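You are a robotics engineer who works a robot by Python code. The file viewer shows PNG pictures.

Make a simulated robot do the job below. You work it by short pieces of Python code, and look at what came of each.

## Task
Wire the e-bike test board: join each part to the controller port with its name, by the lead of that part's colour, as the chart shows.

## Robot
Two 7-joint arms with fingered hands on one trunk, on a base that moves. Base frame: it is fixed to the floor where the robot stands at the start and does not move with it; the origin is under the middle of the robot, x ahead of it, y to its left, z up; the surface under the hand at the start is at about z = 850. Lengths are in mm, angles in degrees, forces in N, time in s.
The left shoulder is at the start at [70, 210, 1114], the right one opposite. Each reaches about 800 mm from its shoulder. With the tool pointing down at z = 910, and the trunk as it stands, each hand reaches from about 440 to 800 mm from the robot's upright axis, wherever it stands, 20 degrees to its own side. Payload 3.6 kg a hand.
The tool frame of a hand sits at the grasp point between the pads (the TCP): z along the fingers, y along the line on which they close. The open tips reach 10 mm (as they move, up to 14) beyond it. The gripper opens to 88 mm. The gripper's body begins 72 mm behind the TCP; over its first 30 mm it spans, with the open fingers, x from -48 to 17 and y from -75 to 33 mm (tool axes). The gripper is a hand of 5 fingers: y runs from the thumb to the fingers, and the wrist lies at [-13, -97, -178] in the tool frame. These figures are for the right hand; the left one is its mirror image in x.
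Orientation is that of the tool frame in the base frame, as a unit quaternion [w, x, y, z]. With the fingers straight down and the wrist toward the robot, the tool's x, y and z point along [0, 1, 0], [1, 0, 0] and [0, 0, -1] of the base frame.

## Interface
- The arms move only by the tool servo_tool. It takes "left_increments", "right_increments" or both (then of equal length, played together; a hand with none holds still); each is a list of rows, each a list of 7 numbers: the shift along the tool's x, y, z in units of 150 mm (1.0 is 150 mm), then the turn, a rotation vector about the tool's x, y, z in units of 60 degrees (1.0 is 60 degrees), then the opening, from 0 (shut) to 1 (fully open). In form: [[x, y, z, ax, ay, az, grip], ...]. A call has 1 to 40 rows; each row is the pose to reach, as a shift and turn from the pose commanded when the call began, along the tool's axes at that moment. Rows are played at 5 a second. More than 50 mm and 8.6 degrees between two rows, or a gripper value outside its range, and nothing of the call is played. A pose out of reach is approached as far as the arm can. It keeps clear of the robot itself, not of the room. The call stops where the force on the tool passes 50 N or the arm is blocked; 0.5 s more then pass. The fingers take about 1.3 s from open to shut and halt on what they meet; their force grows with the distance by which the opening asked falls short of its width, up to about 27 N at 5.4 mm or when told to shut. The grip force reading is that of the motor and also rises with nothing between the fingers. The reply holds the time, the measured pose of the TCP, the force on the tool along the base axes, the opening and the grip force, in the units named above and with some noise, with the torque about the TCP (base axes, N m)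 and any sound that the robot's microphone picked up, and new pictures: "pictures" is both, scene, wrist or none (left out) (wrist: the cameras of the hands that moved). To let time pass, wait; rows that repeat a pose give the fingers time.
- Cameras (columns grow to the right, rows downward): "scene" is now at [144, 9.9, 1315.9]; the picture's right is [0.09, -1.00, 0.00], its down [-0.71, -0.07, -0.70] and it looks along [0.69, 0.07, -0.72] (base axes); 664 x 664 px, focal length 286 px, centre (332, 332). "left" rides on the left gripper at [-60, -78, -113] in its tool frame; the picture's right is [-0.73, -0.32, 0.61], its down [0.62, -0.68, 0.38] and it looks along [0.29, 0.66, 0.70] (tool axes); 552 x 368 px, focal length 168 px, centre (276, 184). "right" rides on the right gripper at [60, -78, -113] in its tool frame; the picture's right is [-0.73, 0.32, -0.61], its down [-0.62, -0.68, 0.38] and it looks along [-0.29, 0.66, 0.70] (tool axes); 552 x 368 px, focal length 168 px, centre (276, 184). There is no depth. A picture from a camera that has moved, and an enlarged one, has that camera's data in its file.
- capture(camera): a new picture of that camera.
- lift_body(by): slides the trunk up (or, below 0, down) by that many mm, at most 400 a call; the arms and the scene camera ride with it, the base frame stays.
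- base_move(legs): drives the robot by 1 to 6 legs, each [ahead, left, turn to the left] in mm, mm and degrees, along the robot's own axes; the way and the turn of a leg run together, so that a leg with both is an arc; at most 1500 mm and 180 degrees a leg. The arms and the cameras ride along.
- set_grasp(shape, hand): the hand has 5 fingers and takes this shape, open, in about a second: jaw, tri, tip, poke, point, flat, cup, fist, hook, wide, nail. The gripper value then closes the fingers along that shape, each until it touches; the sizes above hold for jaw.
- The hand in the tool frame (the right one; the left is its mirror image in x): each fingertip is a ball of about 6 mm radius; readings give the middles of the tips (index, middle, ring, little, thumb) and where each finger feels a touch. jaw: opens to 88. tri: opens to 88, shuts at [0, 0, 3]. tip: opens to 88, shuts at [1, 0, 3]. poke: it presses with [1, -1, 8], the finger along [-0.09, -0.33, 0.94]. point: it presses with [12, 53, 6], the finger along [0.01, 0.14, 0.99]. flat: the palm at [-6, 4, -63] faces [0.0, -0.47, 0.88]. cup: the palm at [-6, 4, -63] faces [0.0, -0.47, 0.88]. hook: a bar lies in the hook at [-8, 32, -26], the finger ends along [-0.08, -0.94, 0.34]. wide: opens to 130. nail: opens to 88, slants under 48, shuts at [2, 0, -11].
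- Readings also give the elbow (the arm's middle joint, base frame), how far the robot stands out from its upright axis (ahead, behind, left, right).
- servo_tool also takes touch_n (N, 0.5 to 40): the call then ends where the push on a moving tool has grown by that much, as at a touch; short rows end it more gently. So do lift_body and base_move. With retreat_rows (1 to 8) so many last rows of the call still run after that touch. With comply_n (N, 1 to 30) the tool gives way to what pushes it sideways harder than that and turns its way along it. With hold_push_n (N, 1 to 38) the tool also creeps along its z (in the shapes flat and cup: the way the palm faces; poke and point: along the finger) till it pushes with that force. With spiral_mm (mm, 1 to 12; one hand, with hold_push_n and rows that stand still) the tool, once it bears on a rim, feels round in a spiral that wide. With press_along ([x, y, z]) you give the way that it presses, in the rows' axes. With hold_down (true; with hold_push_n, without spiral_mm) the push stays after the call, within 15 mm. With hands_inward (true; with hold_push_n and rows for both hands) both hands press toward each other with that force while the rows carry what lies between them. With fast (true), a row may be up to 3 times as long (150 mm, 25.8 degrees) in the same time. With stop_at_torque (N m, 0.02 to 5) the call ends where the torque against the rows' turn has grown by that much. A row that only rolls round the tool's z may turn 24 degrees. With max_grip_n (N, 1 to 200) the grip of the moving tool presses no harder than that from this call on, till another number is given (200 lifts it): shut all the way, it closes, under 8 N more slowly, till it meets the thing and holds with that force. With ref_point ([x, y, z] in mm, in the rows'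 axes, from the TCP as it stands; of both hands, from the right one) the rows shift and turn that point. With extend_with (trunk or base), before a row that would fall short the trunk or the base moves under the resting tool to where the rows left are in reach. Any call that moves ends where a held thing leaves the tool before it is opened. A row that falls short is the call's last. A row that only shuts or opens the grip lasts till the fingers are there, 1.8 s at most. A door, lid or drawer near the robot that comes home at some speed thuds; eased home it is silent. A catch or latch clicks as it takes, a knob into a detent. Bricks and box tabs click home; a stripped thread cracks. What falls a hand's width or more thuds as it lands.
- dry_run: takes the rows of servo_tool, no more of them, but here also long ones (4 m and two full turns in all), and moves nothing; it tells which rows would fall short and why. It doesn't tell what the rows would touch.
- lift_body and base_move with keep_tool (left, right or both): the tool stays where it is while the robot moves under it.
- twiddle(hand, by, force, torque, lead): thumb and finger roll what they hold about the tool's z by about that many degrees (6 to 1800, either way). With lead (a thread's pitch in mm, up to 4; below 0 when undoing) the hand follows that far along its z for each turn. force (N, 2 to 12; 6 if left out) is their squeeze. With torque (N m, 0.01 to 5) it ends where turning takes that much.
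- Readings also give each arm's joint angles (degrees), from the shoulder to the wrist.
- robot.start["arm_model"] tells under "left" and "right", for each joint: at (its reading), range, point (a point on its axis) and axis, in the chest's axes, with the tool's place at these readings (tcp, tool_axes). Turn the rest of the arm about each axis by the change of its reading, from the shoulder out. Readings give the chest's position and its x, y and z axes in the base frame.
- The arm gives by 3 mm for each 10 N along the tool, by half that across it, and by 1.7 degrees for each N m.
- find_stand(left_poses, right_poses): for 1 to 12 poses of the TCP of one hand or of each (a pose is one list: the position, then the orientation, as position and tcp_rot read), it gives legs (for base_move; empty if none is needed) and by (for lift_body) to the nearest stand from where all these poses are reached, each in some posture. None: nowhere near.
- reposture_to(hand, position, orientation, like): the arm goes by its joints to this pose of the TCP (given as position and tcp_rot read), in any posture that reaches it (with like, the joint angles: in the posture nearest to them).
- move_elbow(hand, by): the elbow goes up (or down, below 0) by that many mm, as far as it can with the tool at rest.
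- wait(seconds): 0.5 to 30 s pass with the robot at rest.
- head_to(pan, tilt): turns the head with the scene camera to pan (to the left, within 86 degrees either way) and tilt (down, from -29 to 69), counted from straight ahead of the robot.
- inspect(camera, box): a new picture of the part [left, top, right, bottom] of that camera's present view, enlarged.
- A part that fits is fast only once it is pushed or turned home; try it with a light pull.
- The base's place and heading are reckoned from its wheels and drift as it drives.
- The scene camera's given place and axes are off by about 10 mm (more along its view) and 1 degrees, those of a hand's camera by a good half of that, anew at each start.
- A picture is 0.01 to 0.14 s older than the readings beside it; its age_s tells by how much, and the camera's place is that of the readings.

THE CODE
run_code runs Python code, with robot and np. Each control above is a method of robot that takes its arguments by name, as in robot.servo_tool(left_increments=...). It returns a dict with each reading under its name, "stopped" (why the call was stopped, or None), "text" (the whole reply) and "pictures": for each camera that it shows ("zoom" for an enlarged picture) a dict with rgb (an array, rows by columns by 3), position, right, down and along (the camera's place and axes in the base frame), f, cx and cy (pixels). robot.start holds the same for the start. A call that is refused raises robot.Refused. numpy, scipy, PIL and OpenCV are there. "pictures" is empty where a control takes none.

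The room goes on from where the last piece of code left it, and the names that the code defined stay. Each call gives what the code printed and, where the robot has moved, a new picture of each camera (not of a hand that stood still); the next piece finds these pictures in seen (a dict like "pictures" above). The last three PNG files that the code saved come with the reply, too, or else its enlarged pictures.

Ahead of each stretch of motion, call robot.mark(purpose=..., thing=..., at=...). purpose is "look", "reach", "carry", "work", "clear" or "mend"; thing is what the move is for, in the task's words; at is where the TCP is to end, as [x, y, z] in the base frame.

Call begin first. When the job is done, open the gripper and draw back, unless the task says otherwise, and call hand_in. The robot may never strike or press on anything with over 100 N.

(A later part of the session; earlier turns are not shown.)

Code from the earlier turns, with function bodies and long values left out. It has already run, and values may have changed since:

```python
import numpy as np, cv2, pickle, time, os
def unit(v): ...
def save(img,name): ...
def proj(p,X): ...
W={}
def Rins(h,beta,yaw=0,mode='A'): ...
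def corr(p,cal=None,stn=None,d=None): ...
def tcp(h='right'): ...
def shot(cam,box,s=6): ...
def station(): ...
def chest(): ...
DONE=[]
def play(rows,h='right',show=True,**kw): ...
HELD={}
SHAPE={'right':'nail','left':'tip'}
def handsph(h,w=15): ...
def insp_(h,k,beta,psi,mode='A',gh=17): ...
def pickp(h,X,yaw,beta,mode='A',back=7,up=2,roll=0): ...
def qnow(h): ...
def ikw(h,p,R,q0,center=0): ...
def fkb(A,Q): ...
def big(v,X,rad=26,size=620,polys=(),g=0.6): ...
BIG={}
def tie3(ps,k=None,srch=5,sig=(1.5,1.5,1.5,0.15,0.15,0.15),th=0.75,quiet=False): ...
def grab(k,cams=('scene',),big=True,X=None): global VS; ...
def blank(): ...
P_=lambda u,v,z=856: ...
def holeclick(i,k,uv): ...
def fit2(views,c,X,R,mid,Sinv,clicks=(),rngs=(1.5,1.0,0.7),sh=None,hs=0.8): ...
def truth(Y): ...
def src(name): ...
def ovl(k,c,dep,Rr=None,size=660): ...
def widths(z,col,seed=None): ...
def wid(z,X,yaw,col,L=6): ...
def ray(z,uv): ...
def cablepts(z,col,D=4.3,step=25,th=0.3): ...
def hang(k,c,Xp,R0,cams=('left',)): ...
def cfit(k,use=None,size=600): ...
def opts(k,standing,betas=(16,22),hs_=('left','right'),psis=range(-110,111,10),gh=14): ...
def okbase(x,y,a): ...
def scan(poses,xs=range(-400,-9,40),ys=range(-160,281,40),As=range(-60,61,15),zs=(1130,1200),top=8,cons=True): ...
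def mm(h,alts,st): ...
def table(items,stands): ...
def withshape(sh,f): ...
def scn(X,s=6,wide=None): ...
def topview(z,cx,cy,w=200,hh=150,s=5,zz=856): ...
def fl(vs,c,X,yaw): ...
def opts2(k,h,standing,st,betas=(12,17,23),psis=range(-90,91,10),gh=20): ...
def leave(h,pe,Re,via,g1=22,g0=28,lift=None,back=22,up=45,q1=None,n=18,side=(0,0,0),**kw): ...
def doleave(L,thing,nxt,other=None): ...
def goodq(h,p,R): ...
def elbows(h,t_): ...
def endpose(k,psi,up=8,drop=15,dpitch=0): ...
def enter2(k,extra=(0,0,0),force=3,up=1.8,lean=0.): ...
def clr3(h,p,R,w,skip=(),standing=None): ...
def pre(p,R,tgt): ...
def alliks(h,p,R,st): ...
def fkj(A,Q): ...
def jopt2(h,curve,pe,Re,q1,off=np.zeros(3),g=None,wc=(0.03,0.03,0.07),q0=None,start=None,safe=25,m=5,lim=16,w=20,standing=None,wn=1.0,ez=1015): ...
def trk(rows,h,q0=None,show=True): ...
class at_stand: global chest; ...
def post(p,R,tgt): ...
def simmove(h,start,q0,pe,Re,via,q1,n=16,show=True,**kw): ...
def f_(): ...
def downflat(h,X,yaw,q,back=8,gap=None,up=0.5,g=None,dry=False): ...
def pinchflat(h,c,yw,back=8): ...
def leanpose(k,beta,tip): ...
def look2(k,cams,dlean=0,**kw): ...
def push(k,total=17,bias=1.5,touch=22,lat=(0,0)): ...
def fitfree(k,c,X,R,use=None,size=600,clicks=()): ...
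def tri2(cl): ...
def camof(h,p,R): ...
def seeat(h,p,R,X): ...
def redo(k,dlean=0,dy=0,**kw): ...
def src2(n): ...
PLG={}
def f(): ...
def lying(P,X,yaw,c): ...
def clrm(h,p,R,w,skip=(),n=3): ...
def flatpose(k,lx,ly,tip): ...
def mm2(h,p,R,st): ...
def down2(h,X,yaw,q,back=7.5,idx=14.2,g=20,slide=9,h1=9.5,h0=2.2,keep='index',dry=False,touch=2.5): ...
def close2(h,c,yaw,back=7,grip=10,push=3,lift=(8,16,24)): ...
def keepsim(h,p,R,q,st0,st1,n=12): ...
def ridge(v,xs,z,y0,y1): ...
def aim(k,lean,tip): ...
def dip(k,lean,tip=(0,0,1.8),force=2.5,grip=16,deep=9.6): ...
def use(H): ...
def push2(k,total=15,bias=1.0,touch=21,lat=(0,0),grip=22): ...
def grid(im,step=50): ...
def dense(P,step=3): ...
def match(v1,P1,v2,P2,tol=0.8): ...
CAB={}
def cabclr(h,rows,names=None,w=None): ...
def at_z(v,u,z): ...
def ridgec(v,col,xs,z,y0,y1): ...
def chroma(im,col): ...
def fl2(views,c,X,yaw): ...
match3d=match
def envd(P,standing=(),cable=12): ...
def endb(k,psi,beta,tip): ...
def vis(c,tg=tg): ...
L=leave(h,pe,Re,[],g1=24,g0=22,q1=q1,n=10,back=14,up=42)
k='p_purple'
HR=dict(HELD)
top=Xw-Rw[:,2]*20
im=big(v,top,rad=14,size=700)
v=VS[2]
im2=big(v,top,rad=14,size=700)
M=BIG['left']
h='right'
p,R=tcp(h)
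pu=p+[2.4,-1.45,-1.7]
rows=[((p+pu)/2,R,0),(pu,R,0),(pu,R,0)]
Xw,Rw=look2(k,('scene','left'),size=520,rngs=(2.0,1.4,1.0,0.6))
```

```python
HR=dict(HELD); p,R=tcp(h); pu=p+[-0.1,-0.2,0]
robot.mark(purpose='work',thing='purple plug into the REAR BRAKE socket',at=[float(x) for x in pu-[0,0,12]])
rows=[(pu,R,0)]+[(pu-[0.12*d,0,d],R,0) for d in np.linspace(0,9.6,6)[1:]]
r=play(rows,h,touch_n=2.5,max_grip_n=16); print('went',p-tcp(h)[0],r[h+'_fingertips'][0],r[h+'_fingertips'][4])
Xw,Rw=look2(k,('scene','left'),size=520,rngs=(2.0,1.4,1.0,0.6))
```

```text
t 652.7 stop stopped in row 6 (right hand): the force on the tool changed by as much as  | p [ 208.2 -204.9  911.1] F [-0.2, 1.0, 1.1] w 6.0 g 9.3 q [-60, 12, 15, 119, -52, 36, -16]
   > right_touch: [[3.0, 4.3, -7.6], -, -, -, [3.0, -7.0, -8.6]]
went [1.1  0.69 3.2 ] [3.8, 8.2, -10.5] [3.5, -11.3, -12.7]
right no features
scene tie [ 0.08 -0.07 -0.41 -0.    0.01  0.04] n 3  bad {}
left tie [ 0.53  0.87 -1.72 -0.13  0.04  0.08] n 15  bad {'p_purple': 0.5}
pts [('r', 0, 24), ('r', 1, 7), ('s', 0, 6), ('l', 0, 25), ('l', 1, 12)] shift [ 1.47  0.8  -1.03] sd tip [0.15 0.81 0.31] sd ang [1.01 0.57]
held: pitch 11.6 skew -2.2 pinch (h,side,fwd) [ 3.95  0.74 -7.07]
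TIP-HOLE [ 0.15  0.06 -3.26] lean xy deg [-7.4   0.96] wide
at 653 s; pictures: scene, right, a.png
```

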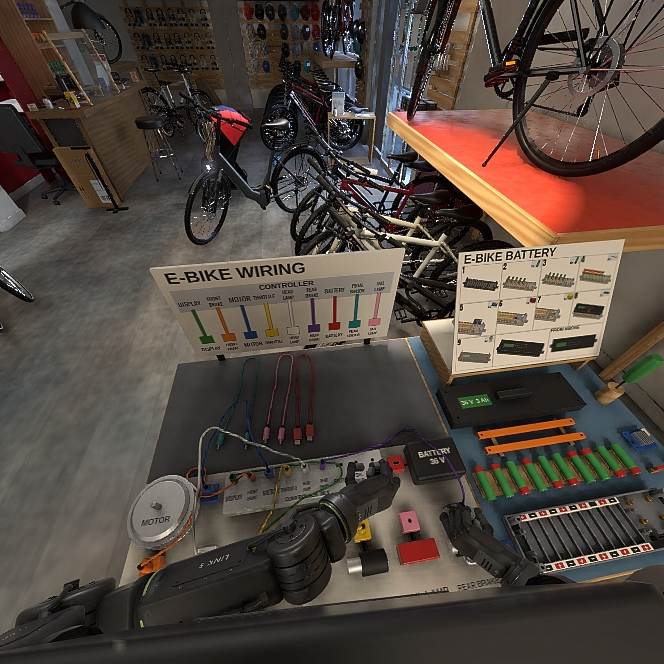

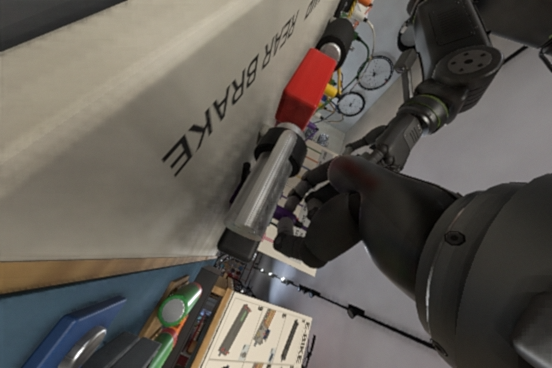

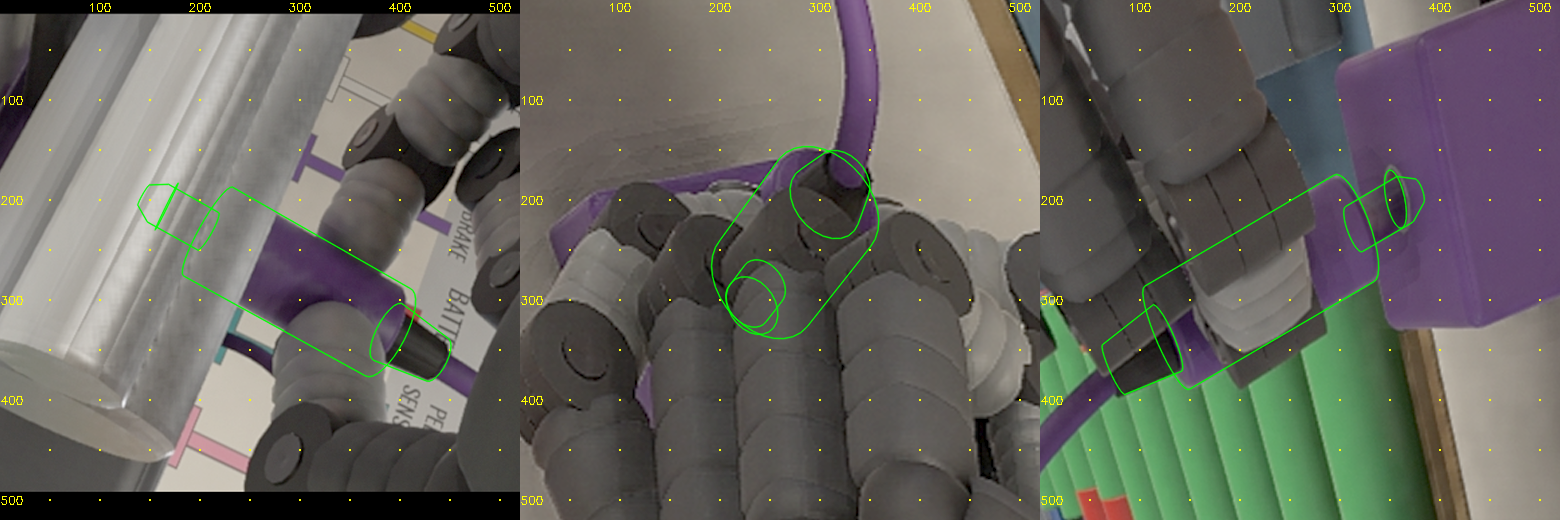

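```python
HR=dict(HELD); p,R=tcp(h)
rows=[(p+np.array([-3.6,0.3,0])*u-[0,0,d],R,0) for u,d in ((0.35,0.5),(0.7,1.2),(1,2.2),(1,4),(1,6))]
t_=trk(rows,h)
r=play(rows,h,touch_n=6,max_grip_n=18); print('went',p-tcp(h)[0],r[h+'_fingertips'][0],r[h+'_fingertips'][4])
Xw,Rw=look2(k,('scene','left'),dlean=-5,size=520,rngs=(2.0,1.4,1.0,0.6))
```

```text
rows 5 err 0.0 margins [6, 6, 6, 6, 6] end [-60, 11, 15, 118, -54, 37, -16] min elbow z 1137 max step 0
t 654.6 stop stopped in row 5 (right hand): the force on the tool changed by as much as  | p [ 205.2 -205.9  907.6] F [0.4, 0.0, 2.2] w 5.0 g 17.8 q [-60, 12, 15, 118, -52, 37, -17]
   > right_touch: [[2.1, 5.4, -7.1], -, -, -, [2.1, -7.3, -7.1]]
went [3.01 0.98 3.5 ] [2.6, 8.1, -9.3] [2.2, -11.0, -11.5]
right no features
scene tie [ 0.07 -0.07 -0.41 -0.    0.02  0.03] n 3  bad {}
left tie [ 0.45  0.92 -1.51 -0.09  0.04  0.07] n 15 hole bad {}
pts [('r', 0, 18), ('s', 0, 6), ('l', 0, 17), ('l', 1, 4)] shift [ 0.08  0.07 -0.95] sd tip [0.19 0.99 0.36] sd ang [1.07 0.68]
held: pitch 16.2 skew -2.1 pinch (h,side,fwd) [ 3.37  0.62 -7.61]
TIP-HOLE [-0.08 -1.29 -5.72] lean xy deg [-2.94 -0.12] wide
at 655 s; pictures: scene, right, a.png
```

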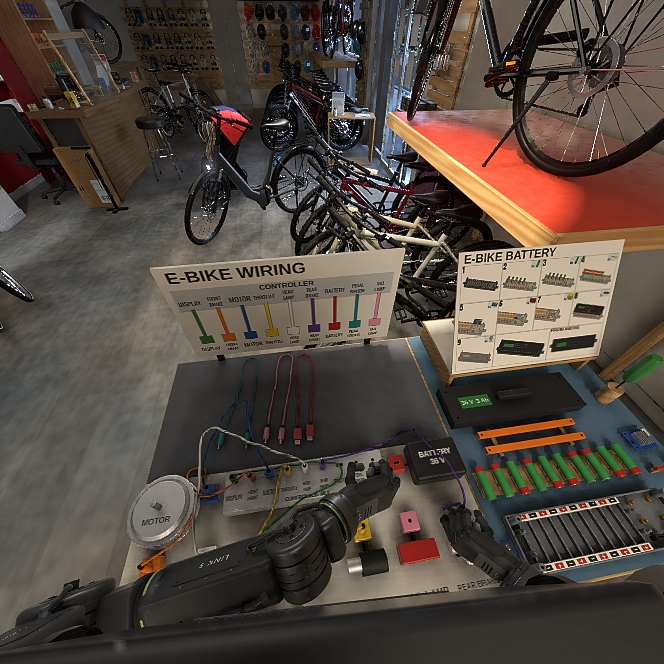

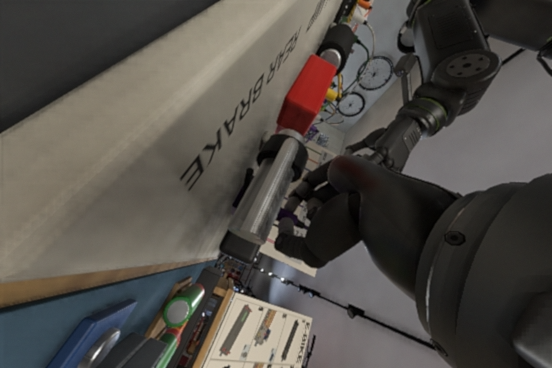

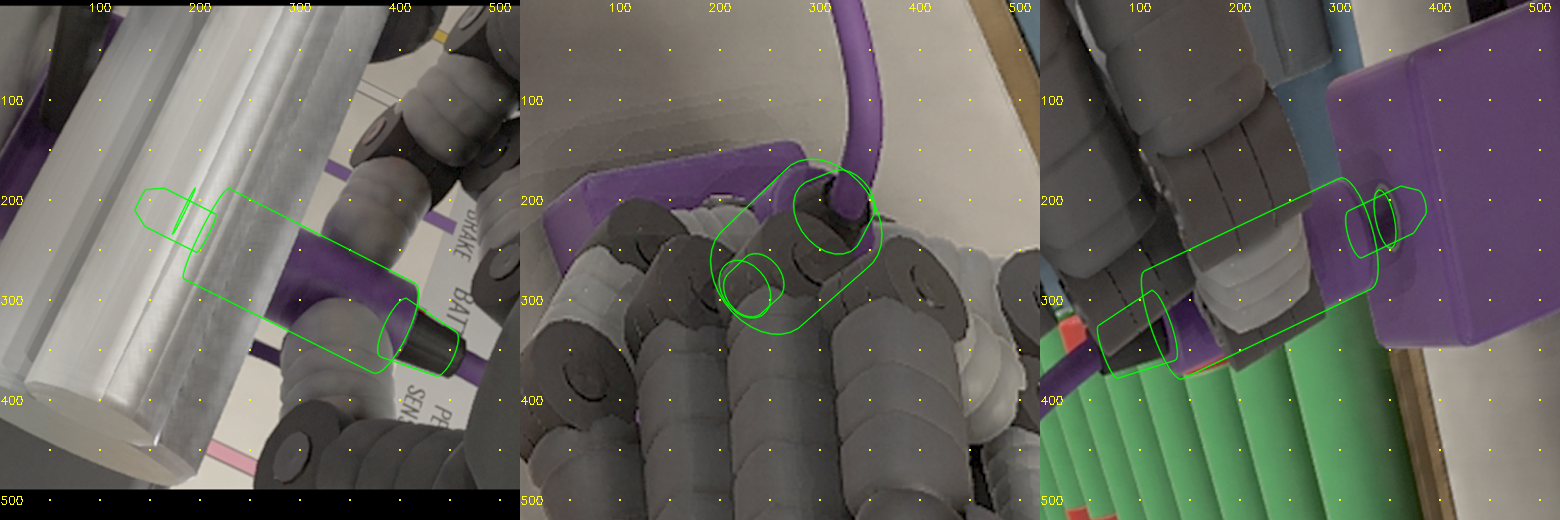

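```python
HR=dict(HELD)
ok=push2(k,total=13,bias=0.3,touch=21,lat=(-0.8,0.4),grip=22); print(ok)
grab(k,('scene','left')); ovl(k,'purple',10.0,size=520)
```

```text
t 656.4 stop  | p [ 203.9 -204.6  899.7] F [0.2, -1.3, 17.0] w 4.9 g 22.2 q [-59, 11, 15, 116, -52, 38, -18]
   > right_touch: [[1.6, 5.5, -7.9], -, -, -, [0.7, -6.7, -7.2]]
   > heard: snap
went 7.9 [2.6, 8.1, -9.3] [0.6, -9.9, -11.2]
True
right no features
scene tie [ 0.07 -0.07 -0.36 -0.01  0.01  0.04] n 3  bad {}
left tie [ 0.24  0.62 -0.71 -0.12  0.19  0.  ] n 14  bad {}
at 656 s; pictures: scene, right, a.png
```

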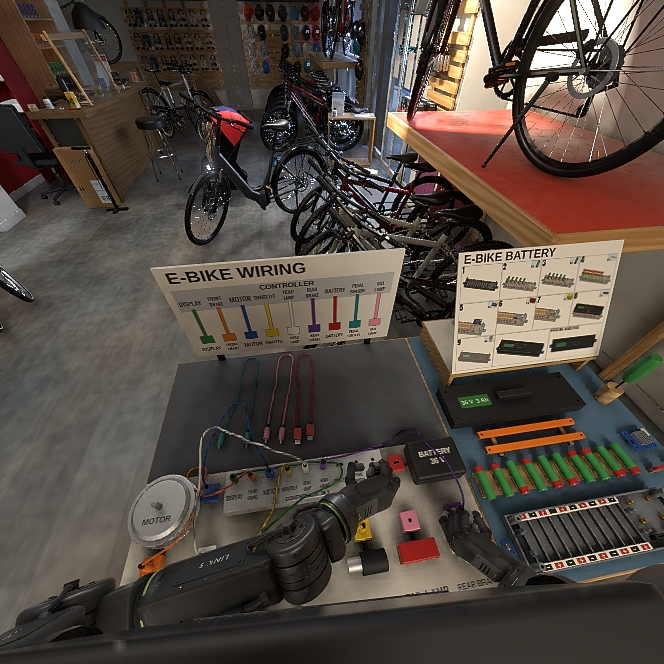

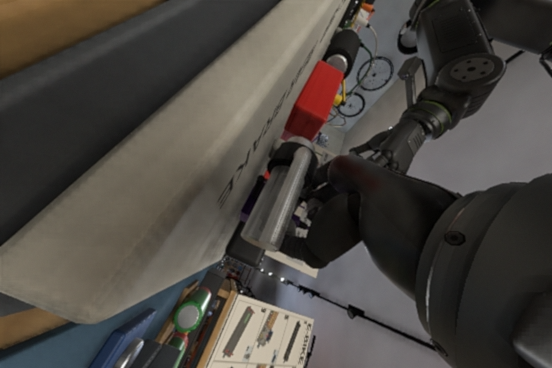

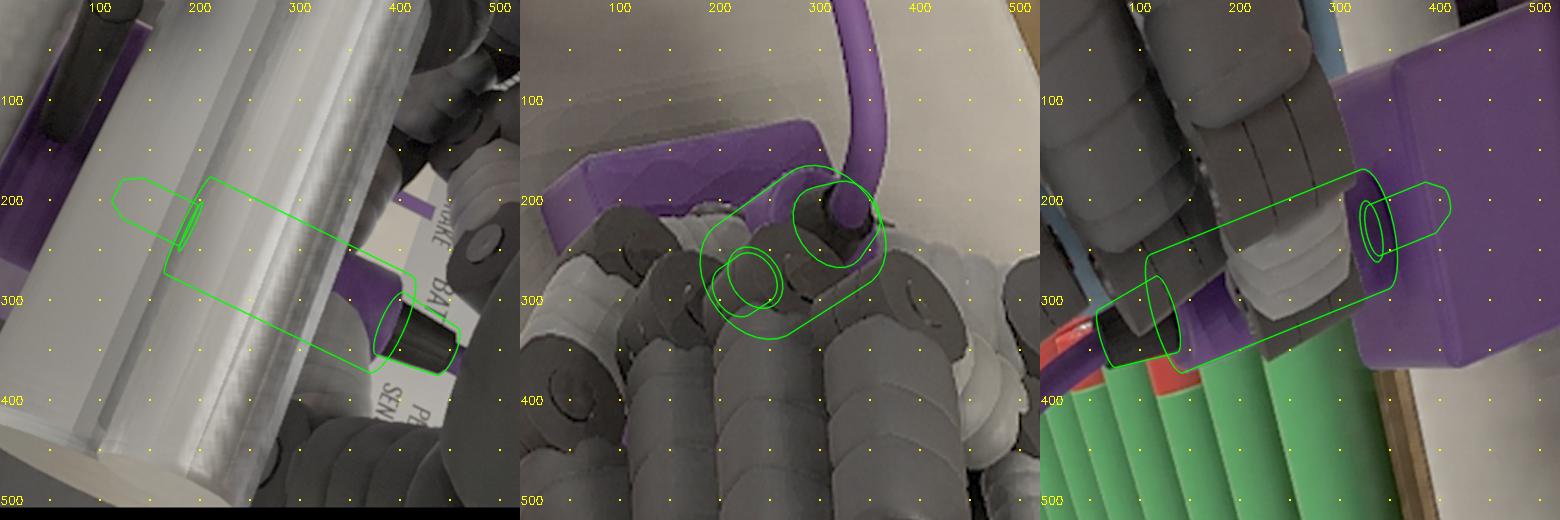

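```python
DONE.append('p_purple')
for kk in [kk for kk in PLG if kk[0]=='purple']: PLG.pop(kk)
print(PLG)
z=scn(np.array([340,0,890.]),s=3.0); ZS=z
zl=shot('left',[200,60,552,368],3); zl['good']=tie3([zl],None,sig=(1.5,1.5,1.5,.15,.15,.15)); zl=corr(zl); ZL=zl
save(grid(z['rgb']),'a'); save(grid(zl['rgb']),'b')
```

```text
{('teal', 0): (array([428. , 277.5, 856. ]), -7.0), ('teal', 1): (array([419.33, 215.77, 855.98]), np.float64(-3.5297062044919643)), ('pink', 0): (array([425.49, 169.48, 855.95]), np.float64(-7.620926413226608)), ('pink', 1): (array([419.11, 133.49, 855.99]), np.float64(-9.59913233141168)), ('red', 0): (array([412.81,  95.33, 854.96]), np.float64(-4.29340861267234)), ('red', 1): (array([417.32,  64.14, 854.95]), np.float64(-7.159423604535551))}
scene tie [ 0.11 -0.09 -0.24  0.01  0.01 -0.  ] n 8  bad {}
left tie [ 0.24  0.61 -0.72 -0.12  0.19  0.01] n 14  bad {}
at 656 s; pictures: a.png, b.png
```

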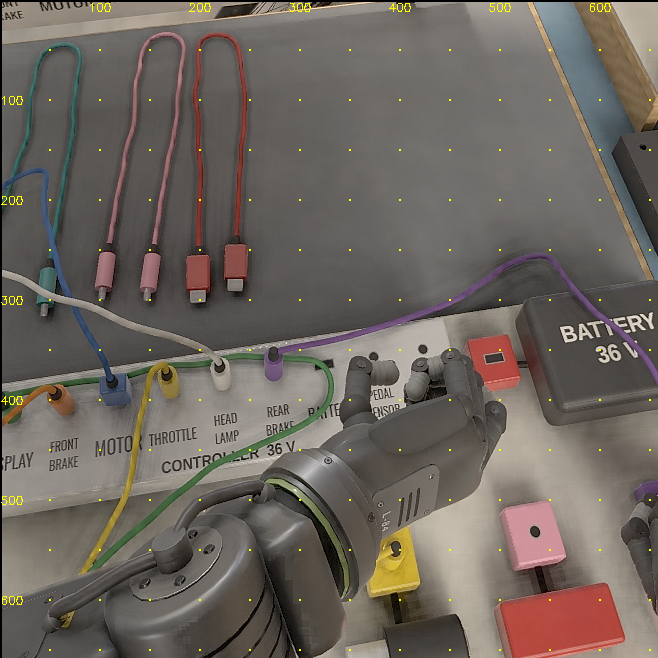

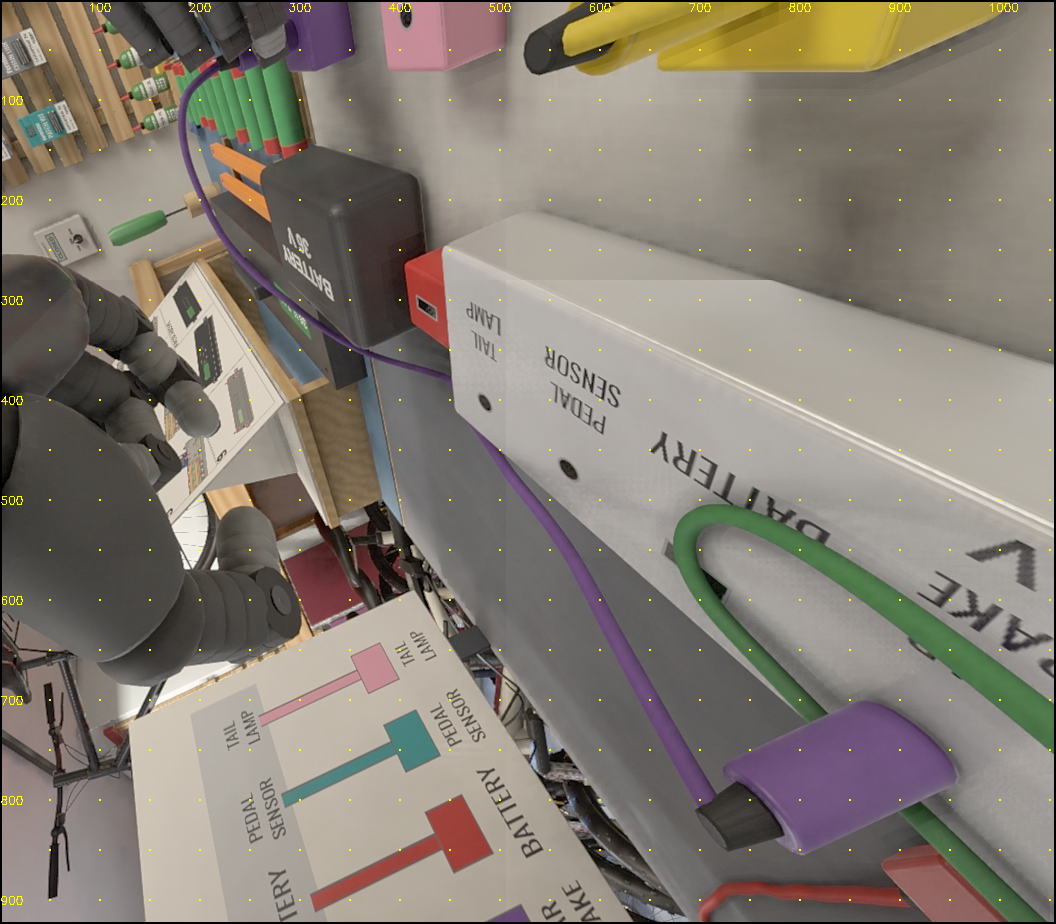

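```python
src_=src2('mm'); print(src_)
def f():
    for kk in ('c_red','p_red'):
        for h in ('left','right'):
            for be in (20,26,32):
                p,R=insp_(h,kk,be,0,gh=19); print(kk,h,be,clr3(h,p,R,20,skip=(kk,)))
    items=[]
    for h in ('right','left'):
        for i in (1,0):
            X,yw=PLG[('red',i)]; items.append((h[0]+'pk%d'%i,h,[pickp(h,X,yw,31,back=8,up=2)]))
        for kk in ('c_red','p_red'): items.append((h[0]+kk,h,[insp_(h,kk,26,0,gh=19)]))
    table(items,[tuple(np.round(station()))]+[(-15,74,0,1313),(-12,40,0,1313),(-12,0,0,1313),(-50,40,0,1313),(-50,0,0,1313),(-70,-60,0,1313),(-50,74,0,1313),(-12,0,0,1250),(-50,40,0,1250)])
withshape('tip',f); blank()
```

```text
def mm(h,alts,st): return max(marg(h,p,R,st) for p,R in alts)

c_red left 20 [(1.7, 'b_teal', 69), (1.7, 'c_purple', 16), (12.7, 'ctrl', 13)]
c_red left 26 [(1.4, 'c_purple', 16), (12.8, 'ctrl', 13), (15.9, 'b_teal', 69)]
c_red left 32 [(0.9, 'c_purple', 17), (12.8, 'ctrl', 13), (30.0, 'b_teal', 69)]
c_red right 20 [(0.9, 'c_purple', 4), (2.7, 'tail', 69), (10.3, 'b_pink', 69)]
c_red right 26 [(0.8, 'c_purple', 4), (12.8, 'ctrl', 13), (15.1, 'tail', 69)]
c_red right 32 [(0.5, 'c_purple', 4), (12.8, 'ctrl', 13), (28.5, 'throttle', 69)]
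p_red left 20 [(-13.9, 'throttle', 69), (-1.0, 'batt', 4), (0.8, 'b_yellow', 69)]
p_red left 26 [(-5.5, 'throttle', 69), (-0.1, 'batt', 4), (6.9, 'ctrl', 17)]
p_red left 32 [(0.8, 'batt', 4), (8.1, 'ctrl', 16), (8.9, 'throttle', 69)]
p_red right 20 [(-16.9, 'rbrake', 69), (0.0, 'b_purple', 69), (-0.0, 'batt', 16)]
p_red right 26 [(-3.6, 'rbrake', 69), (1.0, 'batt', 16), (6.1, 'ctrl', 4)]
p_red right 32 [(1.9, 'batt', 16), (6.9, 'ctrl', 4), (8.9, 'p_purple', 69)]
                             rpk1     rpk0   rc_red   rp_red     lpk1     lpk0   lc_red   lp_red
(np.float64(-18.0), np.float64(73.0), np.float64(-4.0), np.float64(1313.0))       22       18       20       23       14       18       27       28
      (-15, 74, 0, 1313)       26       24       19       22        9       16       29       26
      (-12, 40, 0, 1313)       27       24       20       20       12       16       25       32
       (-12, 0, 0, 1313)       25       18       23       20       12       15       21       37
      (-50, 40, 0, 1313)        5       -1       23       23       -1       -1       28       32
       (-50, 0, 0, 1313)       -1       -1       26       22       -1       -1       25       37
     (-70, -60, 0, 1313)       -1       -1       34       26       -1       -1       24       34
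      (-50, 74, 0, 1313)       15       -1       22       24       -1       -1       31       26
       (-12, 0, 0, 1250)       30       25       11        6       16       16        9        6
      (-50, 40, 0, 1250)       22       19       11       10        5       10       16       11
at 656 s; pictures: a.png
```

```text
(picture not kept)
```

```python
Pg=[(190,361),(240,356),(290,358),(315,362),(328,376),(330,395),(322,410),(295,427),(240,452),(185,480),(150,513)]
Lg=[(1050,1015),(915,820),(820,720),(740,640),(695,590),(683,550),(690,523),(715,513),(780,528),(870,585),(960,655),(1050,725)]
for u,m in zip(Pg,match3d(ZS,np.array(Pg,float),ZL,np.array(Lg,float),1.2)): print(u,at_z(ZS,np.array(u,float),898.2).round(0),m)
Pp=[(275,350),(310,345),(350,337),(400,322),(450,301),(490,275),(520,260),(545,257),(565,277),(590,310),(625,345),(655,382)]
Lp=[(712,812),(660,720),(610,625),(570,550),(520,480),(480,432),(450,380),(400,365),(350,345),(300,313),(250,272),(210,215),(187,160),(187,110),(200,75),(220,60)]
for u,m in zip(Pp,match3d(ZS,np.array(Pp,float),ZL,np.array(Lp,float),1.5)): print(u,m)
print(W['c_red'],W['p_red'],W['c_purple'],W['p_purple'])
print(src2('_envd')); blank()
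```

```text
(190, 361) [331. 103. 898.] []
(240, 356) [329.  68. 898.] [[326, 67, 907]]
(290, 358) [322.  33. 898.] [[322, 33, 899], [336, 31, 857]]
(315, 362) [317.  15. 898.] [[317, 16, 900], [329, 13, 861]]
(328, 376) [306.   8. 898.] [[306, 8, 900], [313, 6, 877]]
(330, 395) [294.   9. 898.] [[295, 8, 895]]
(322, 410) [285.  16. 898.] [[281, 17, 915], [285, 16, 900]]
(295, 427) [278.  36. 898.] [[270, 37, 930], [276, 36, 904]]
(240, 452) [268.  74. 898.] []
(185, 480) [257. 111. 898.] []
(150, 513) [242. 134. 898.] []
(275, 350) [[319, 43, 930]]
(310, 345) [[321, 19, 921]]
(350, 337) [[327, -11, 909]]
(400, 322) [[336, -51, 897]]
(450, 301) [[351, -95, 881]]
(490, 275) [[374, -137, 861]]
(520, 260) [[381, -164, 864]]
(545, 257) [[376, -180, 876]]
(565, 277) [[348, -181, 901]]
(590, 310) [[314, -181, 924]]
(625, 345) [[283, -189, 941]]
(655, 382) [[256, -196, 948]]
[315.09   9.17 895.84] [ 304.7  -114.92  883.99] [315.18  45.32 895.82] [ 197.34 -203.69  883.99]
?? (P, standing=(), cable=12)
at 656 s; pictures: a.png
```

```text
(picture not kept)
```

```python
CAB['purple']=np.array([[316,45,932],[319,40,930],[321,19,921],[327,-11,909],[336,-51,897],[351,-95,881],[374,-137,861],[381,-164,864],[376,-180,876],[348,-181,901],[314,-181,924],[283,-189,941],[256,-196,948],[225,-201,944],[203,-203,930],[197,-204,918.]])
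def los(c,tg,h2,p2,R2,w=20,standing=None):
    S=handsph(h2,w); P=p2+S[:,:3]@R2.T; d=unit(c-tg); t=np.clip((P-tg)@d,0,np.linalg.norm(c-tg)); a=(np.linalg.norm(P-tg-t[:,None]*d,axis=1)-S[:,3]).min()
    Q=tg+d*np.arange(8,np.linalg.norm(c-tg)-30,3)[:,None]; D=envd(Q,DONE if standing is None else standing); b=min(float(v.min()) for kk,v in D.items() if kk not in ('ctrl','board','b_red','b_teal','b_pink'))
    return a,b
def hgap(pl,Rl,poses):
    A=handsph('left',24); B=handsph('right',24); PA=pl+A[:,:3]@Rl.T
    return min((np.linalg.norm(PA[:,None]-(p+B[:,:3]@R.T)[None],axis=2)-A[:,3:]-B[:,3][None]).min() for p,R in poses)
SHAPE['right']='tip'
pk1=pickp('right',*PLG[('red',1)],31,back=8,up=16); pk0=pickp('right',*PLG[('red',0)],31,back=8,up=16)
ic=insp_('right','c_red',28,0,gh=34); ip=insp_('right','p_red',31,0,gh=34)
qpk1=goodq('right',*pk1); qic=goodq('right',*ic); qip=goodq('right',*ip)
Rsw=Rins('right',65,0); psw=np.array([319,-4,902.5])-Rsw@np.array([1,0,2.7]); qsw=goodq('right',psw,Rsw); print(qnow('right'))
mid1=(np.array([370,40,980.]),Rins('right',75,0)); mid0=(np.array([380,70,980.]),Rins('right',85,0))
poses=[pk1,pk0,ic,ip,mid1,mid0,(psw,Rsw)]
out=[]; tg=W['c_red']+[0,0,3]; cown=camof('right',*ic)[0]
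for x in (240,280,320,360):
  for y in (130,170,210,250):
    for z in (990,1030):
      for psi in (-45,-25,-5,15,35):
        for be in (25,45,65):
            R=Rins('left',be,psi); p=np.array([x,y,z],float); c,u=seeat('left',p,R,tg)
            if not(25<u[0]<525 and 25<u[1]<345) or (camof('left',p,R)[1]@(tg-c))[2]<0: continue
            q,e,m=ikw('left',p,R,qnow('left'),center=8)
            if e>1 or m<8: continue
            a,b=los(c,tg,'right',*ic); a2,b2=los(c,tg,'left',p,R); g=hgap(p,R,poses)
            ang=np.degrees(np.arccos(unit(c-tg)@unit(cown-tg)))
            if min(a,b,a2)>3 and g>25: out.append((round(np.linalg.norm(c-tg)),x,y,z,psi,be,c.tolist(),u.tolist(),round(a),round(b),round(g),round(ang),round(m),clr3('left',p,R,26)[0][0]))
SHAPE['right']='nail'
print(len(out))
for o in sorted(out)[:25]: print(o)
blank()
```

```text
goal q 22 [68, 8, -115, 47, -31, 59, 114] [66, 8, -111, 46, -36, 60, 116]
goal q 17 [-38, -2, -12, 127, 46, -41, -135] [-34, 12, -21, 127, 37, -31, -115]
goal q 18 [-37, 2, 11, 126, 69, -56, -143] [-39, 22, 0, 126, 72, -37, -134]
goal q 19 [69, 45, -121, 125, 7, -31, 21] [62, 47, -113, 125, 13, -32, 10]
[-59.3  11.3  14.8 116.3 -51.9  37.6 -18.4]
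0
at 656 s; pictures: a.png
```

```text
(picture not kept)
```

```python
SHAPE['right']='tip'
print(ARM['right'].lo,ARM['right'].hi)
for st in [station(),(-15,74,0,1250),(-12,20,0,1300),(-45,74,0,1280),(-30,30,0,1260),(-12,74,-15,1300),(-12,50,10,1300)]:
    print(np.round(st))
    for nm,(p,R) in (('pk1',pk1),('pk0',pk0),('sw',(psw,Rsw)),('ic',ic),('ip',ip)):
        print('  ',nm,alliks('right',p,R,st)[:4])
SHAPE['right']='nail'; blank()
```

```text
[ -66.  -23. -147.    2. -164.  -81. -172.] [170. 147. 147. 144. 164.  81. 172.]
[ -18.   73.   -4. 1313.]
   pk1 [(23, [70, 7, -120, 47, -26, 58, 112], 1192), (22, [68, 8, -115, 47, -31, 59, 114], 1186), (22, [71, 6, -125, 47, -20, 57, 110], 1198), (21, [66, 8, -110, 47, -37, 60, 116], 1179)]
   pk0 [(21, [69, 0, -123, 41, -23, 60, 111], 1189), (21, [68, 1, -118, 41, -29, 60, 113], 1184), (20, [66, 2, -113, 41, -34, 61, 115], 1178), (20, [71, -1, -127, 41, -17, 59, 109], 1195)]
   sw [(19, [74, 43, -127, 125, 2, -31, 29], 1229), (19, [69, 45, -121, 125, 7, -31, 21], 1214), (19, [63, 47, -114, 125, 12, -32, 12], 1199), (19, [57, 49, -107, 125, 17, -33, 4], 1185)]
   ic [(17, [-38, -2, -12, 127, 46, -41, -135], 1053), (17, [57, 41, -129, 127, -49, -60, 33], 1164), (17, [53, 44, -123, 127, -49, -57, 29], 1154), (17, [47, 46, -117, 127, -49, -53, 25], 1145)]
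   ip [(18, [-37, 2, 11, 126, 69, -56, -143], 1051), (18, [-36, -2, 14, 126, 68, -61, -145], 1049), (18, [52, 69, -122, 126, -72, -37, 49], 1217), (18, [40, 71, -109, 126, -72, -32, 47], 1209)]
[ -15   74    0 1250]
   pk1 [(28, [79, 20, -119, 69, -30, 51, 122], 1180), (28, [76, 21, -114, 69, -36, 53, 125], 1169), (26, [74, 22, -108, 69, -41, 55, 128], 1158), (25, [74, 22, -108, 69, 139, -55, -52], 1158)]
   pk0 [(28, [77, 15, -116, 65, -32, 53, 124], 1171), (26, [75, 16, -111, 65, -38, 55, 127], 1161), (26, [80, 14, -121, 65, -26, 52, 121], 1181), (24, [72, 17, -106, 65, 136, -57, -51], 1150)]
   sw [(7, [91, 46, -137, 137, 2, -35, 39], 1233), (7, [87, 49, -132, 137, 7, -36, 31], 1217), (7, [81, 52, -125, 137, 12, -36, 23], 1200), (7, [75, 54, -118, 137, 16, -38, 16], 1183)]
   ic []
   ip [(4, [-41, 1, 18, 140, 67, -61, -133], 1001), (4, [-40, -4, 20, 140, 67, -65, -135], 997), (4, [-38, -8, 22, 140, 66, -70, -137], 993), (4, [-36, -12, 24, 140, 65, -74, -139], 991)]
[ -12   20    0 1300]
   pk1 [(29, [70, 9, -115, 54, -33, 52, 121], 1182), (28, [68, 10, -110, 54, -38, 53, 124], 1174), (27, [72, 8, -120, 54, -26, 51, 119], 1190), (26, [66, 10, -105, 54, 136, -55, -54], 1166)]
   pk0 [(26, [68, 3, -113, 47, -35, 55, 122], 1174), (25, [70, 2, -117, 47, -29, 54, 119], 1180), (24, [66, 3, -108, 47, 139, -57, -56], 1167), (24, [66, 3, -108, 47, -41, 57, 124], 1167)]
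   sw [(16, [77, 35, -129, 128, -1, -41, 41], 1221), (16, [72, 37, -124, 128, 3, -41, 34], 1206), (16, [68, 40, -119, 128, 6, -42, 27], 1190), (16, [62, 42, -113, 128, 9, -42, 20], 1175)]
   ic [(15, [-40, -3, -21, 129, 31, -35, -124], 1048), (15, [-41, -7, -18, 129, 35, -37, -130], 1054), (15, [46, 38, -117, 129, -43, -64, 21], 1111), (15, [41, 39, -111, 129, -44, -61, 17], 1101)]
   ip [(12, [-43, 0, 4, 132, 61, -48, -138], 1057), (12, [-43, -4, 6, 132, 61, -52, -141], 1056), (12, [-42, -8, 9, 132, 61, -56, -144], 1055), (12, [56, 61, -131, 132, -61, -51, 40], 1190)]
[ -45   74    0 1280]
   pk1 [(22, [75, 11, -122, 50, -22, 59, 113], 1186), (22, [73, 12, -117, 50, -27, 59, 116], 1179), (21, [71, 13, -112, 50, -33, 60, 118], 1171), (20, [77, 10, -127, 50, -16, 58, 111], 1192)]
   pk0 [(21, [75, 5, -124, 45, -19, 60, 112], 1183), (20, [73, 6, -120, 45, -25, 61, 114], 1177), (19, [72, 7, -115, 45, -30, 62, 116], 1171), (18, [70, 8, -110, 45, 144, -63, -62], 1164)]
   sw [(16, [82, 47, -129, 128, 7, -30, 30], 1231), (16, [77, 50, -123, 128, 13, -31, 21], 1215), (16, [71, 52, -116, 128, 18, -32, 12], 1199), (16, [64, 53, -108, 128, 23, -34, 4], 1182)]
   ic [(11, [-35, -2, -10, 133, 40, -45, -124], 1011), (11, [-35, -6, -8, 133, 41, -48, -128], 1015), (11, [-36, -10, -6, 133, 42, -51, -133], 1019), (11, [65, 45, -131, 133, -44, -62, 33], 1164)]
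   ip [(13, [-35, 2, 15, 131, 66, -58, -134], 1013), (13, [-34, -2, 17, 131, 65, -63, -136], 1010), (13, [-33, -6, 19, 131, 64, -67, -139], 1007), (13, [63, 74, -130, 131, -67, -36, 49], 1215)]
[ -30   30    0 1260]
   pk1 [(27, [77, 10, -120, 57, -25, 53, 121], 1177), (26, [75, 11, -115, 57, -31, 55, 123], 1169), (25, [73, 12, -110, 57, -37, 56, 126], 1160), (24, [71, 13, -105, 57, 137, -57, -52], 1151)]
   pk0 [(25, [77, 3, -122, 51, -22, 55, 119], 1175), (25, [75, 4, -117, 51, -28, 56, 122], 1168), (24, [73, 5, -113, 51, -34, 57, 124], 1160), (22, [71, 6, -108, 51, 141, -59, -54], 1152)]
   sw [(12, [86, 37, -130, 132, 7, -39, 39], 1221), (12, [81, 40, -125, 132, 11, -39, 31], 1204), (12, [76, 43, -119, 132, 14, -40, 24], 1187), (12, [71, 44, -113, 132, 18, -42, 17], 1170)]
   ic [(9, [-36, -3, -20, 135, 25, -43, -114], 997), (9, [-38, -7, -18, 135, 28, -45, -120], 1003), (9, [-39, -11, -17, 135, 30, -47, -126], 1010), (9, [64, 36, -127, 135, -36, -71, 27], 1128)]
   ip [(6, [-39, 1, 7, 138, 57, -55, -129], 1004), (6, [-39, -4, 9, 138, 57, -59, -132], 1003), (6, [-38, -9, 11, 138, 57, -63, -135], 1002), (6, [-37, -13, 13, 138, 56, -67, -138], 1003)]
[ -12   74  -15 1300]
   pk1 [(9, [65, -14, -122, 21, -25, 72, 109], 1164), (9, [65, -14, -122, 21, 155, -72, -71], 1164), (9, [65, -14, -118, 21, 150, -72, -71], 1162), (9, [65, -14, -118, 21, -30, 72, 109], 1162)]
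   pk0 []
   sw [(23, [73, 33, -121, 121, 20, -29, 11], 1208), (23, [69, 35, -116, 121, 24, -31, 3], 1192), (23, [64, 37, -110, 121, 29, -33, -4], 1176), (23, [59, 38, -105, 121, 32, -35, -11], 1160)]
   ic [(18, [-33, -4, -18, 126, 42, -50, -135], 1029), (18, [60, 34, -126, 126, -43, -52, 27], 1150), (18, [55, 36, -120, 126, -42, -49, 23], 1138), (18, [50, 39, -115, 126, -41, -46, 18], 1126)]
   ip [(19, [64, 58, -128, 125, -64, -31, 46], 1205), (19, [57, 61, -120, 125, -62, -27, 42], 1194), (19, [49, 63, -110, 125, -60, -23, 37], 1183), (19, [39, 64, -99, 125, -56, -19, 30], 1172)]
[ -12   50   10 1300]
   pk1 [(35, [70, 30, -112, 71, -37, 46, 123], 1193), (34, [67, 31, -107, 71, -43, 47, 126], 1182), (31, [64, 31, -101, 71, 131, -50, -51], 1171), (31, [64, 31, -101, 71, -49, 50, 129], 1171)]
   pk0 [(34, [69, 25, -110, 68, -39, 47, 125], 1184), (32, [66, 25, -105, 68, -45, 49, 128], 1174), (31, [71, 24, -116, 68, -33, 46, 122], 1195), (30, [63, 26, -99, 68, 129, -51, -50], 1164)]
   sw [(9, [76, 52, -135, 135, -12, -42, 45], 1230), (9, [71, 55, -128, 135, -8, -42, 38], 1217), (9, [64, 57, -120, 135, -5, -41, 31], 1204), (9, [56, 59, -112, 135, -1, -41, 24], 1190)]
   ic [(10, [-47, 0, -10, 134, 41, -29, -126], 1071), (10, [-48, -5, -8, 134, 45, -32, -133], 1075), (10, [-49, -9, -6, 134, 48, -36, -139], 1079), (10, [44, 50, -120, 134, -53, -69, 28], 1134)]
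   ip [(11, [-52, 0, 17, 133, 76, -45, -146], 1088), (11, [-51, -4, 19, 133, 75, -49, -147], 1083), (11, [-49, -8, 21, 133, 75, -54, -149], 1079), (11, [42, 77, -124, 133, -75, -52, 48], 1218)]
at 656 s; pictures: a.png
```

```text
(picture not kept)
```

```python
SHAPE['right']='tip'
def viewers(h,tgs,oposes,ovis,N=60000,sd=(35,25,40,25,60,35,60),dmax=330,gapmin=35,top=14,q0=None,seed=0,own=None):
    A=ARM[h]; pc,Rc=chest(); q0=qnow(h) if q0 is None else q0; rng=np.random.default_rng(seed); Q=q0+rng.normal(size=(N,7))*sd
    Q=Q[(np.minimum(Q-A.lo,A.hi-Q).min(1)>12)]; p,R,P=fkb(A,Q); p=p@Rc.T+pc; R=Rc@R; sg=1 if h=='right' else -1; oh='left' if h=='right' else 'right'
    c=p+R@np.array([60*sg,-78,-113.]); ax=np.array([[-0.73,0.32*sg,-0.61*sg],[-0.62*sg,-0.68,0.38],[-0.29*sg,0.66,0.70]])
    ok=(p[:,2]>960)&(c[:,2]>940)
    for tg in tgs:
        d=np.einsum('ij,nkj,nk->ni',ax,R,tg-c); u=168*d[:,:2]/np.maximum(d[:,2:],1e-3); ok&=(d[:,2]>0)&(abs(u[:,0])<245)&(abs(u[:,1])<155)
    ok&=np.linalg.norm(c-tgs[0],axis=1)<dmax; out=[]; print('candidates',ok.sum())
    idx=np.where(ok)[0]; idx=idx[np.argsort(np.linalg.norm((Q[idx]-q0)*[1,1,1,1,.6,.6,.6],axis=1))][:900]
    for i in idx:
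        g=hgap(p[i],R[i],oposes) if h=='left' else min(hgap(a,b,[(p[i],R[i])]) for a,b in oposes)
        if g<gapmin: continue
        cl=clr3(h,p[i],R[i],26)[0][0]
        if cl<25: continue
        v=[min(*los(c[i],tg,oh,*ov),los(c[i],tg,h,p[i],R[i])[0]) for tg,ov in zip(tgs,ovis)]
        if v[0]<4: continue
        S=handsph(h,26); Pq=p[i]+S[:,:3]@R[i].T; cc=min((np.linalg.norm(Pq[:,None]-dense(C,6)[None],axis=2)-S[:,3:]).min() for C in CAB.values())
        if cc<15: continue
        dq=np.linalg.norm((Q[i]-q0)*[1,1,1,1,.6,.6,.6]); dist=np.linalg.norm(c[i]-tgs[0]); e=unit(c[i]-tgs[0])
        out.append((dq+dist*0.5,i,round(dq),round(dist),p[i].round(0).tolist(),R[i][:,2].round(1).tolist(),c[i].round(0).tolist(),'bear %d el %d'%(np.degrees(np.arctan2(e[1],e[0])),np.degrees(np.arcsin(e[2]))),np.round(v).tolist(),round(g),round(cl),Q[i].round(0).astype(int).tolist()))
    out.sort(key=lambda o:o[0])
    for j,o in enumerate(out[:top]): print(j,*o[2:])
    return [(p[o[1]],R[o[1]],Q[o[1]]) for o in out[:top]]
VW=viewers('left',[W['c_red']+[0,0,3]],[pk1,ic,mid1,(psw,Rsw)],[ic],N=300000)
SHAPE['right']='nail'; blank()
```

```text
candidates 3496
at 656 s; pictures: a.png
```

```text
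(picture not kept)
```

```python
SHAPE['right']='tip'
tg=W['c_red']+[0,0,3]
for c in ([200,190,990],[230,130,975],[177,63,981],[150,150,1000],[400,200,1000]):
    c=np.array(c,float); d=unit(c-tg); Q=tg+d*np.arange(8,np.linalg.norm(c-tg)-30,3)[:,None]; D=envd(Q,DONE)
    print(c,los(c,tg,'right',*ic),sorted((round(float(v.min()),1),kk) for kk,v in D.items())[:4])
SHAPE['right']='nail'; blank()
```

```text
[200. 190. 990.] (np.float64(15.086470567241783), 13.009821991795835) [(6.5, 'ctrl'), (13.0, 'c_purple'), (32.5, 'c_white'), (42.0, 'board')]
[230. 130. 975.] (np.float64(11.624806240082453), 14.412813269129458) [(7.0, 'ctrl'), (14.4, 'c_purple'), (35.6, 'c_white'), (42.5, 'board')]
[177.  63. 981.] (np.float64(6.19389247793055), 27.221639281650738) [(7.2, 'ctrl'), (27.2, 'c_purple'), (42.7, 'board'), (52.7, 'table')]
[ 150.  150. 1000.] (np.float64(13.75576226796306), 21.05961669547397) [(6.7, 'ctrl'), (21.1, 'c_purple'), (42.2, 'board'), (48.6, 'c_white')]
[ 400.  200. 1000.] (np.float64(15.932980643906568), 8.158007818404267) [(6.8, 'ctrl'), (8.2, 'c_purple'), (23.5, 'c_white'), (41.4, 'c_yellow')]
at 656 s; pictures: a.png
```

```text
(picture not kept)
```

```python
def los(c,tg,h2,p2,R2,w=20,standing=None):
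    S=handsph(h2,w); P=p2+S[:,:3]@R2.T; m=np.linalg.norm(P-c,axis=1)>S[:,3]+22; S,P=S[m],P[m]; d=unit(c-tg); t=np.clip((P-tg)@d,0,np.linalg.norm(c-tg)); a=(np.linalg.norm(P-tg-t[:,None]*d,axis=1)-S[:,3]).min()
    Q=tg+d*np.arange(8,np.linalg.norm(c-tg)-30,3)[:,None]; D=envd(Q,DONE if standing is None else standing); b=min(float(v.min()) for kk,v in D.items() if kk not in ('ctrl','board','b_red','b_teal','b_pink'))
    return a,b
SHAPE['right']='tip'
VW=viewers('left',[W['c_red']+[0,0,3]],[pk1,ic,mid1,(psw,Rsw)],[ic],N=300000)
SHAPE['right']='nail'; print(qnow('left')); blank()
```

```text
candidates 3496
0 36 241 [141.0, -8.0, 973.0] [0.8, -0.7, 0.0] [121.0, 140.0, 957.0] bear 146 el 14 [24.0] 44 57 [7, 41, -98, 130, -56, -29, -53]
1 47 251 [193.0, 28.0, 972.0] [0.8, -0.6, 0.3] [146.0, 169.0, 992.0] bear 136 el 21 [17.0] 37 25 [-5, 40, -87, 127, -67, -43, -86]
2 47 251 [141.0, -26.0, 963.0] [0.9, -0.5, 0.1] [93.0, 115.0, 946.0] bear 154 el 10 [26.0] 39 39 [15, 28, -113, 121, -70, -56, -45]
3 46 260 [211.0, 61.0, 964.0] [0.8, -0.5, 0.2] [155.0, 200.0, 974.0] bear 129 el 16 [17.0] 39 28 [12, 45, -102, 128, -70, -53, -64]
4 43 277 [121.0, 2.0, 963.0] [0.8, -0.6, -0.1] [77.0, 144.0, 942.0] bear 150 el 8 [25.0] 61 64 [-19, 40, -77, 129, -59, -18, -50]
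5 52 268 [114.0, 4.0, 1006.0] [0.6, -0.7, 0.4] [108.0, 153.0, 988.0] bear 145 el 19 [20.0] 52 71 [-2, 43, -96, 128, -89, -30, -62]
6 51 274 [249.0, 104.0, 981.0] [0.8, -0.5, 0.4] [189.0, 241.0, 972.0] bear 118 el 15 [11.0] 43 25 [-3, 52, -81, 125, -91, -41, -50]
7 43 304 [125.0, 19.0, 980.0] [0.9, -0.4, -0.1] [51.0, 147.0, 957.0] bear 152 el 11 [26.0] 57 76 [-11, 40, -91, 130, -77, -40, -30]
8 54 282 [259.0, 85.0, 1111.0] [0.7, -0.1, 0.7] [168.0, 191.0, 1057.0] bear 128 el 34 [5.0] 57 114 [2, 38, -87, 132, -98, -65, -69]
9 44 302 [189.0, 76.0, 961.0] [1.0, 0.0, -0.1] [75.0, 168.0, 990.0] bear 146 el 17 [20.0] 56 38 [-19, 31, -80, 131, -65, -67, -65]
10 48 296 [476.0, 129.0, 1065.0] [0.8, -0.3, 0.5] [408.0, 258.0, 1030.0] bear 69 el 26 [6.0] 40 65 [10, 46, -48, 117, -59, -13, -48]
11 43 307 [107.0, -11.0, 965.0] [0.9, -0.3, -0.0] [33.0, 119.0, 952.0] bear 158 el 9 [27.0] 59 64 [-12, 30, -95, 122, -78, -48, -44]
12 50 314 [483.0, 131.0, 1059.0] [0.9, -0.4, 0.3] [398.0, 254.0, 1077.0] bear 71 el 34 [5.0] 44 105 [25, 50, -63, 125, -19, -39, -93]
13 47 324 [112.0, 30.0, 963.0] [0.9, -0.3, -0.2] [29.0, 153.0, 946.0] bear 153 el 8 [26.0] 74 69 [1, 38, -108, 128, -77, -54, -19]
[  9.   25.3 -76.6 127.9 -25.6 -45.9 -31.3]
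at 656 s; pictures: a.png
```

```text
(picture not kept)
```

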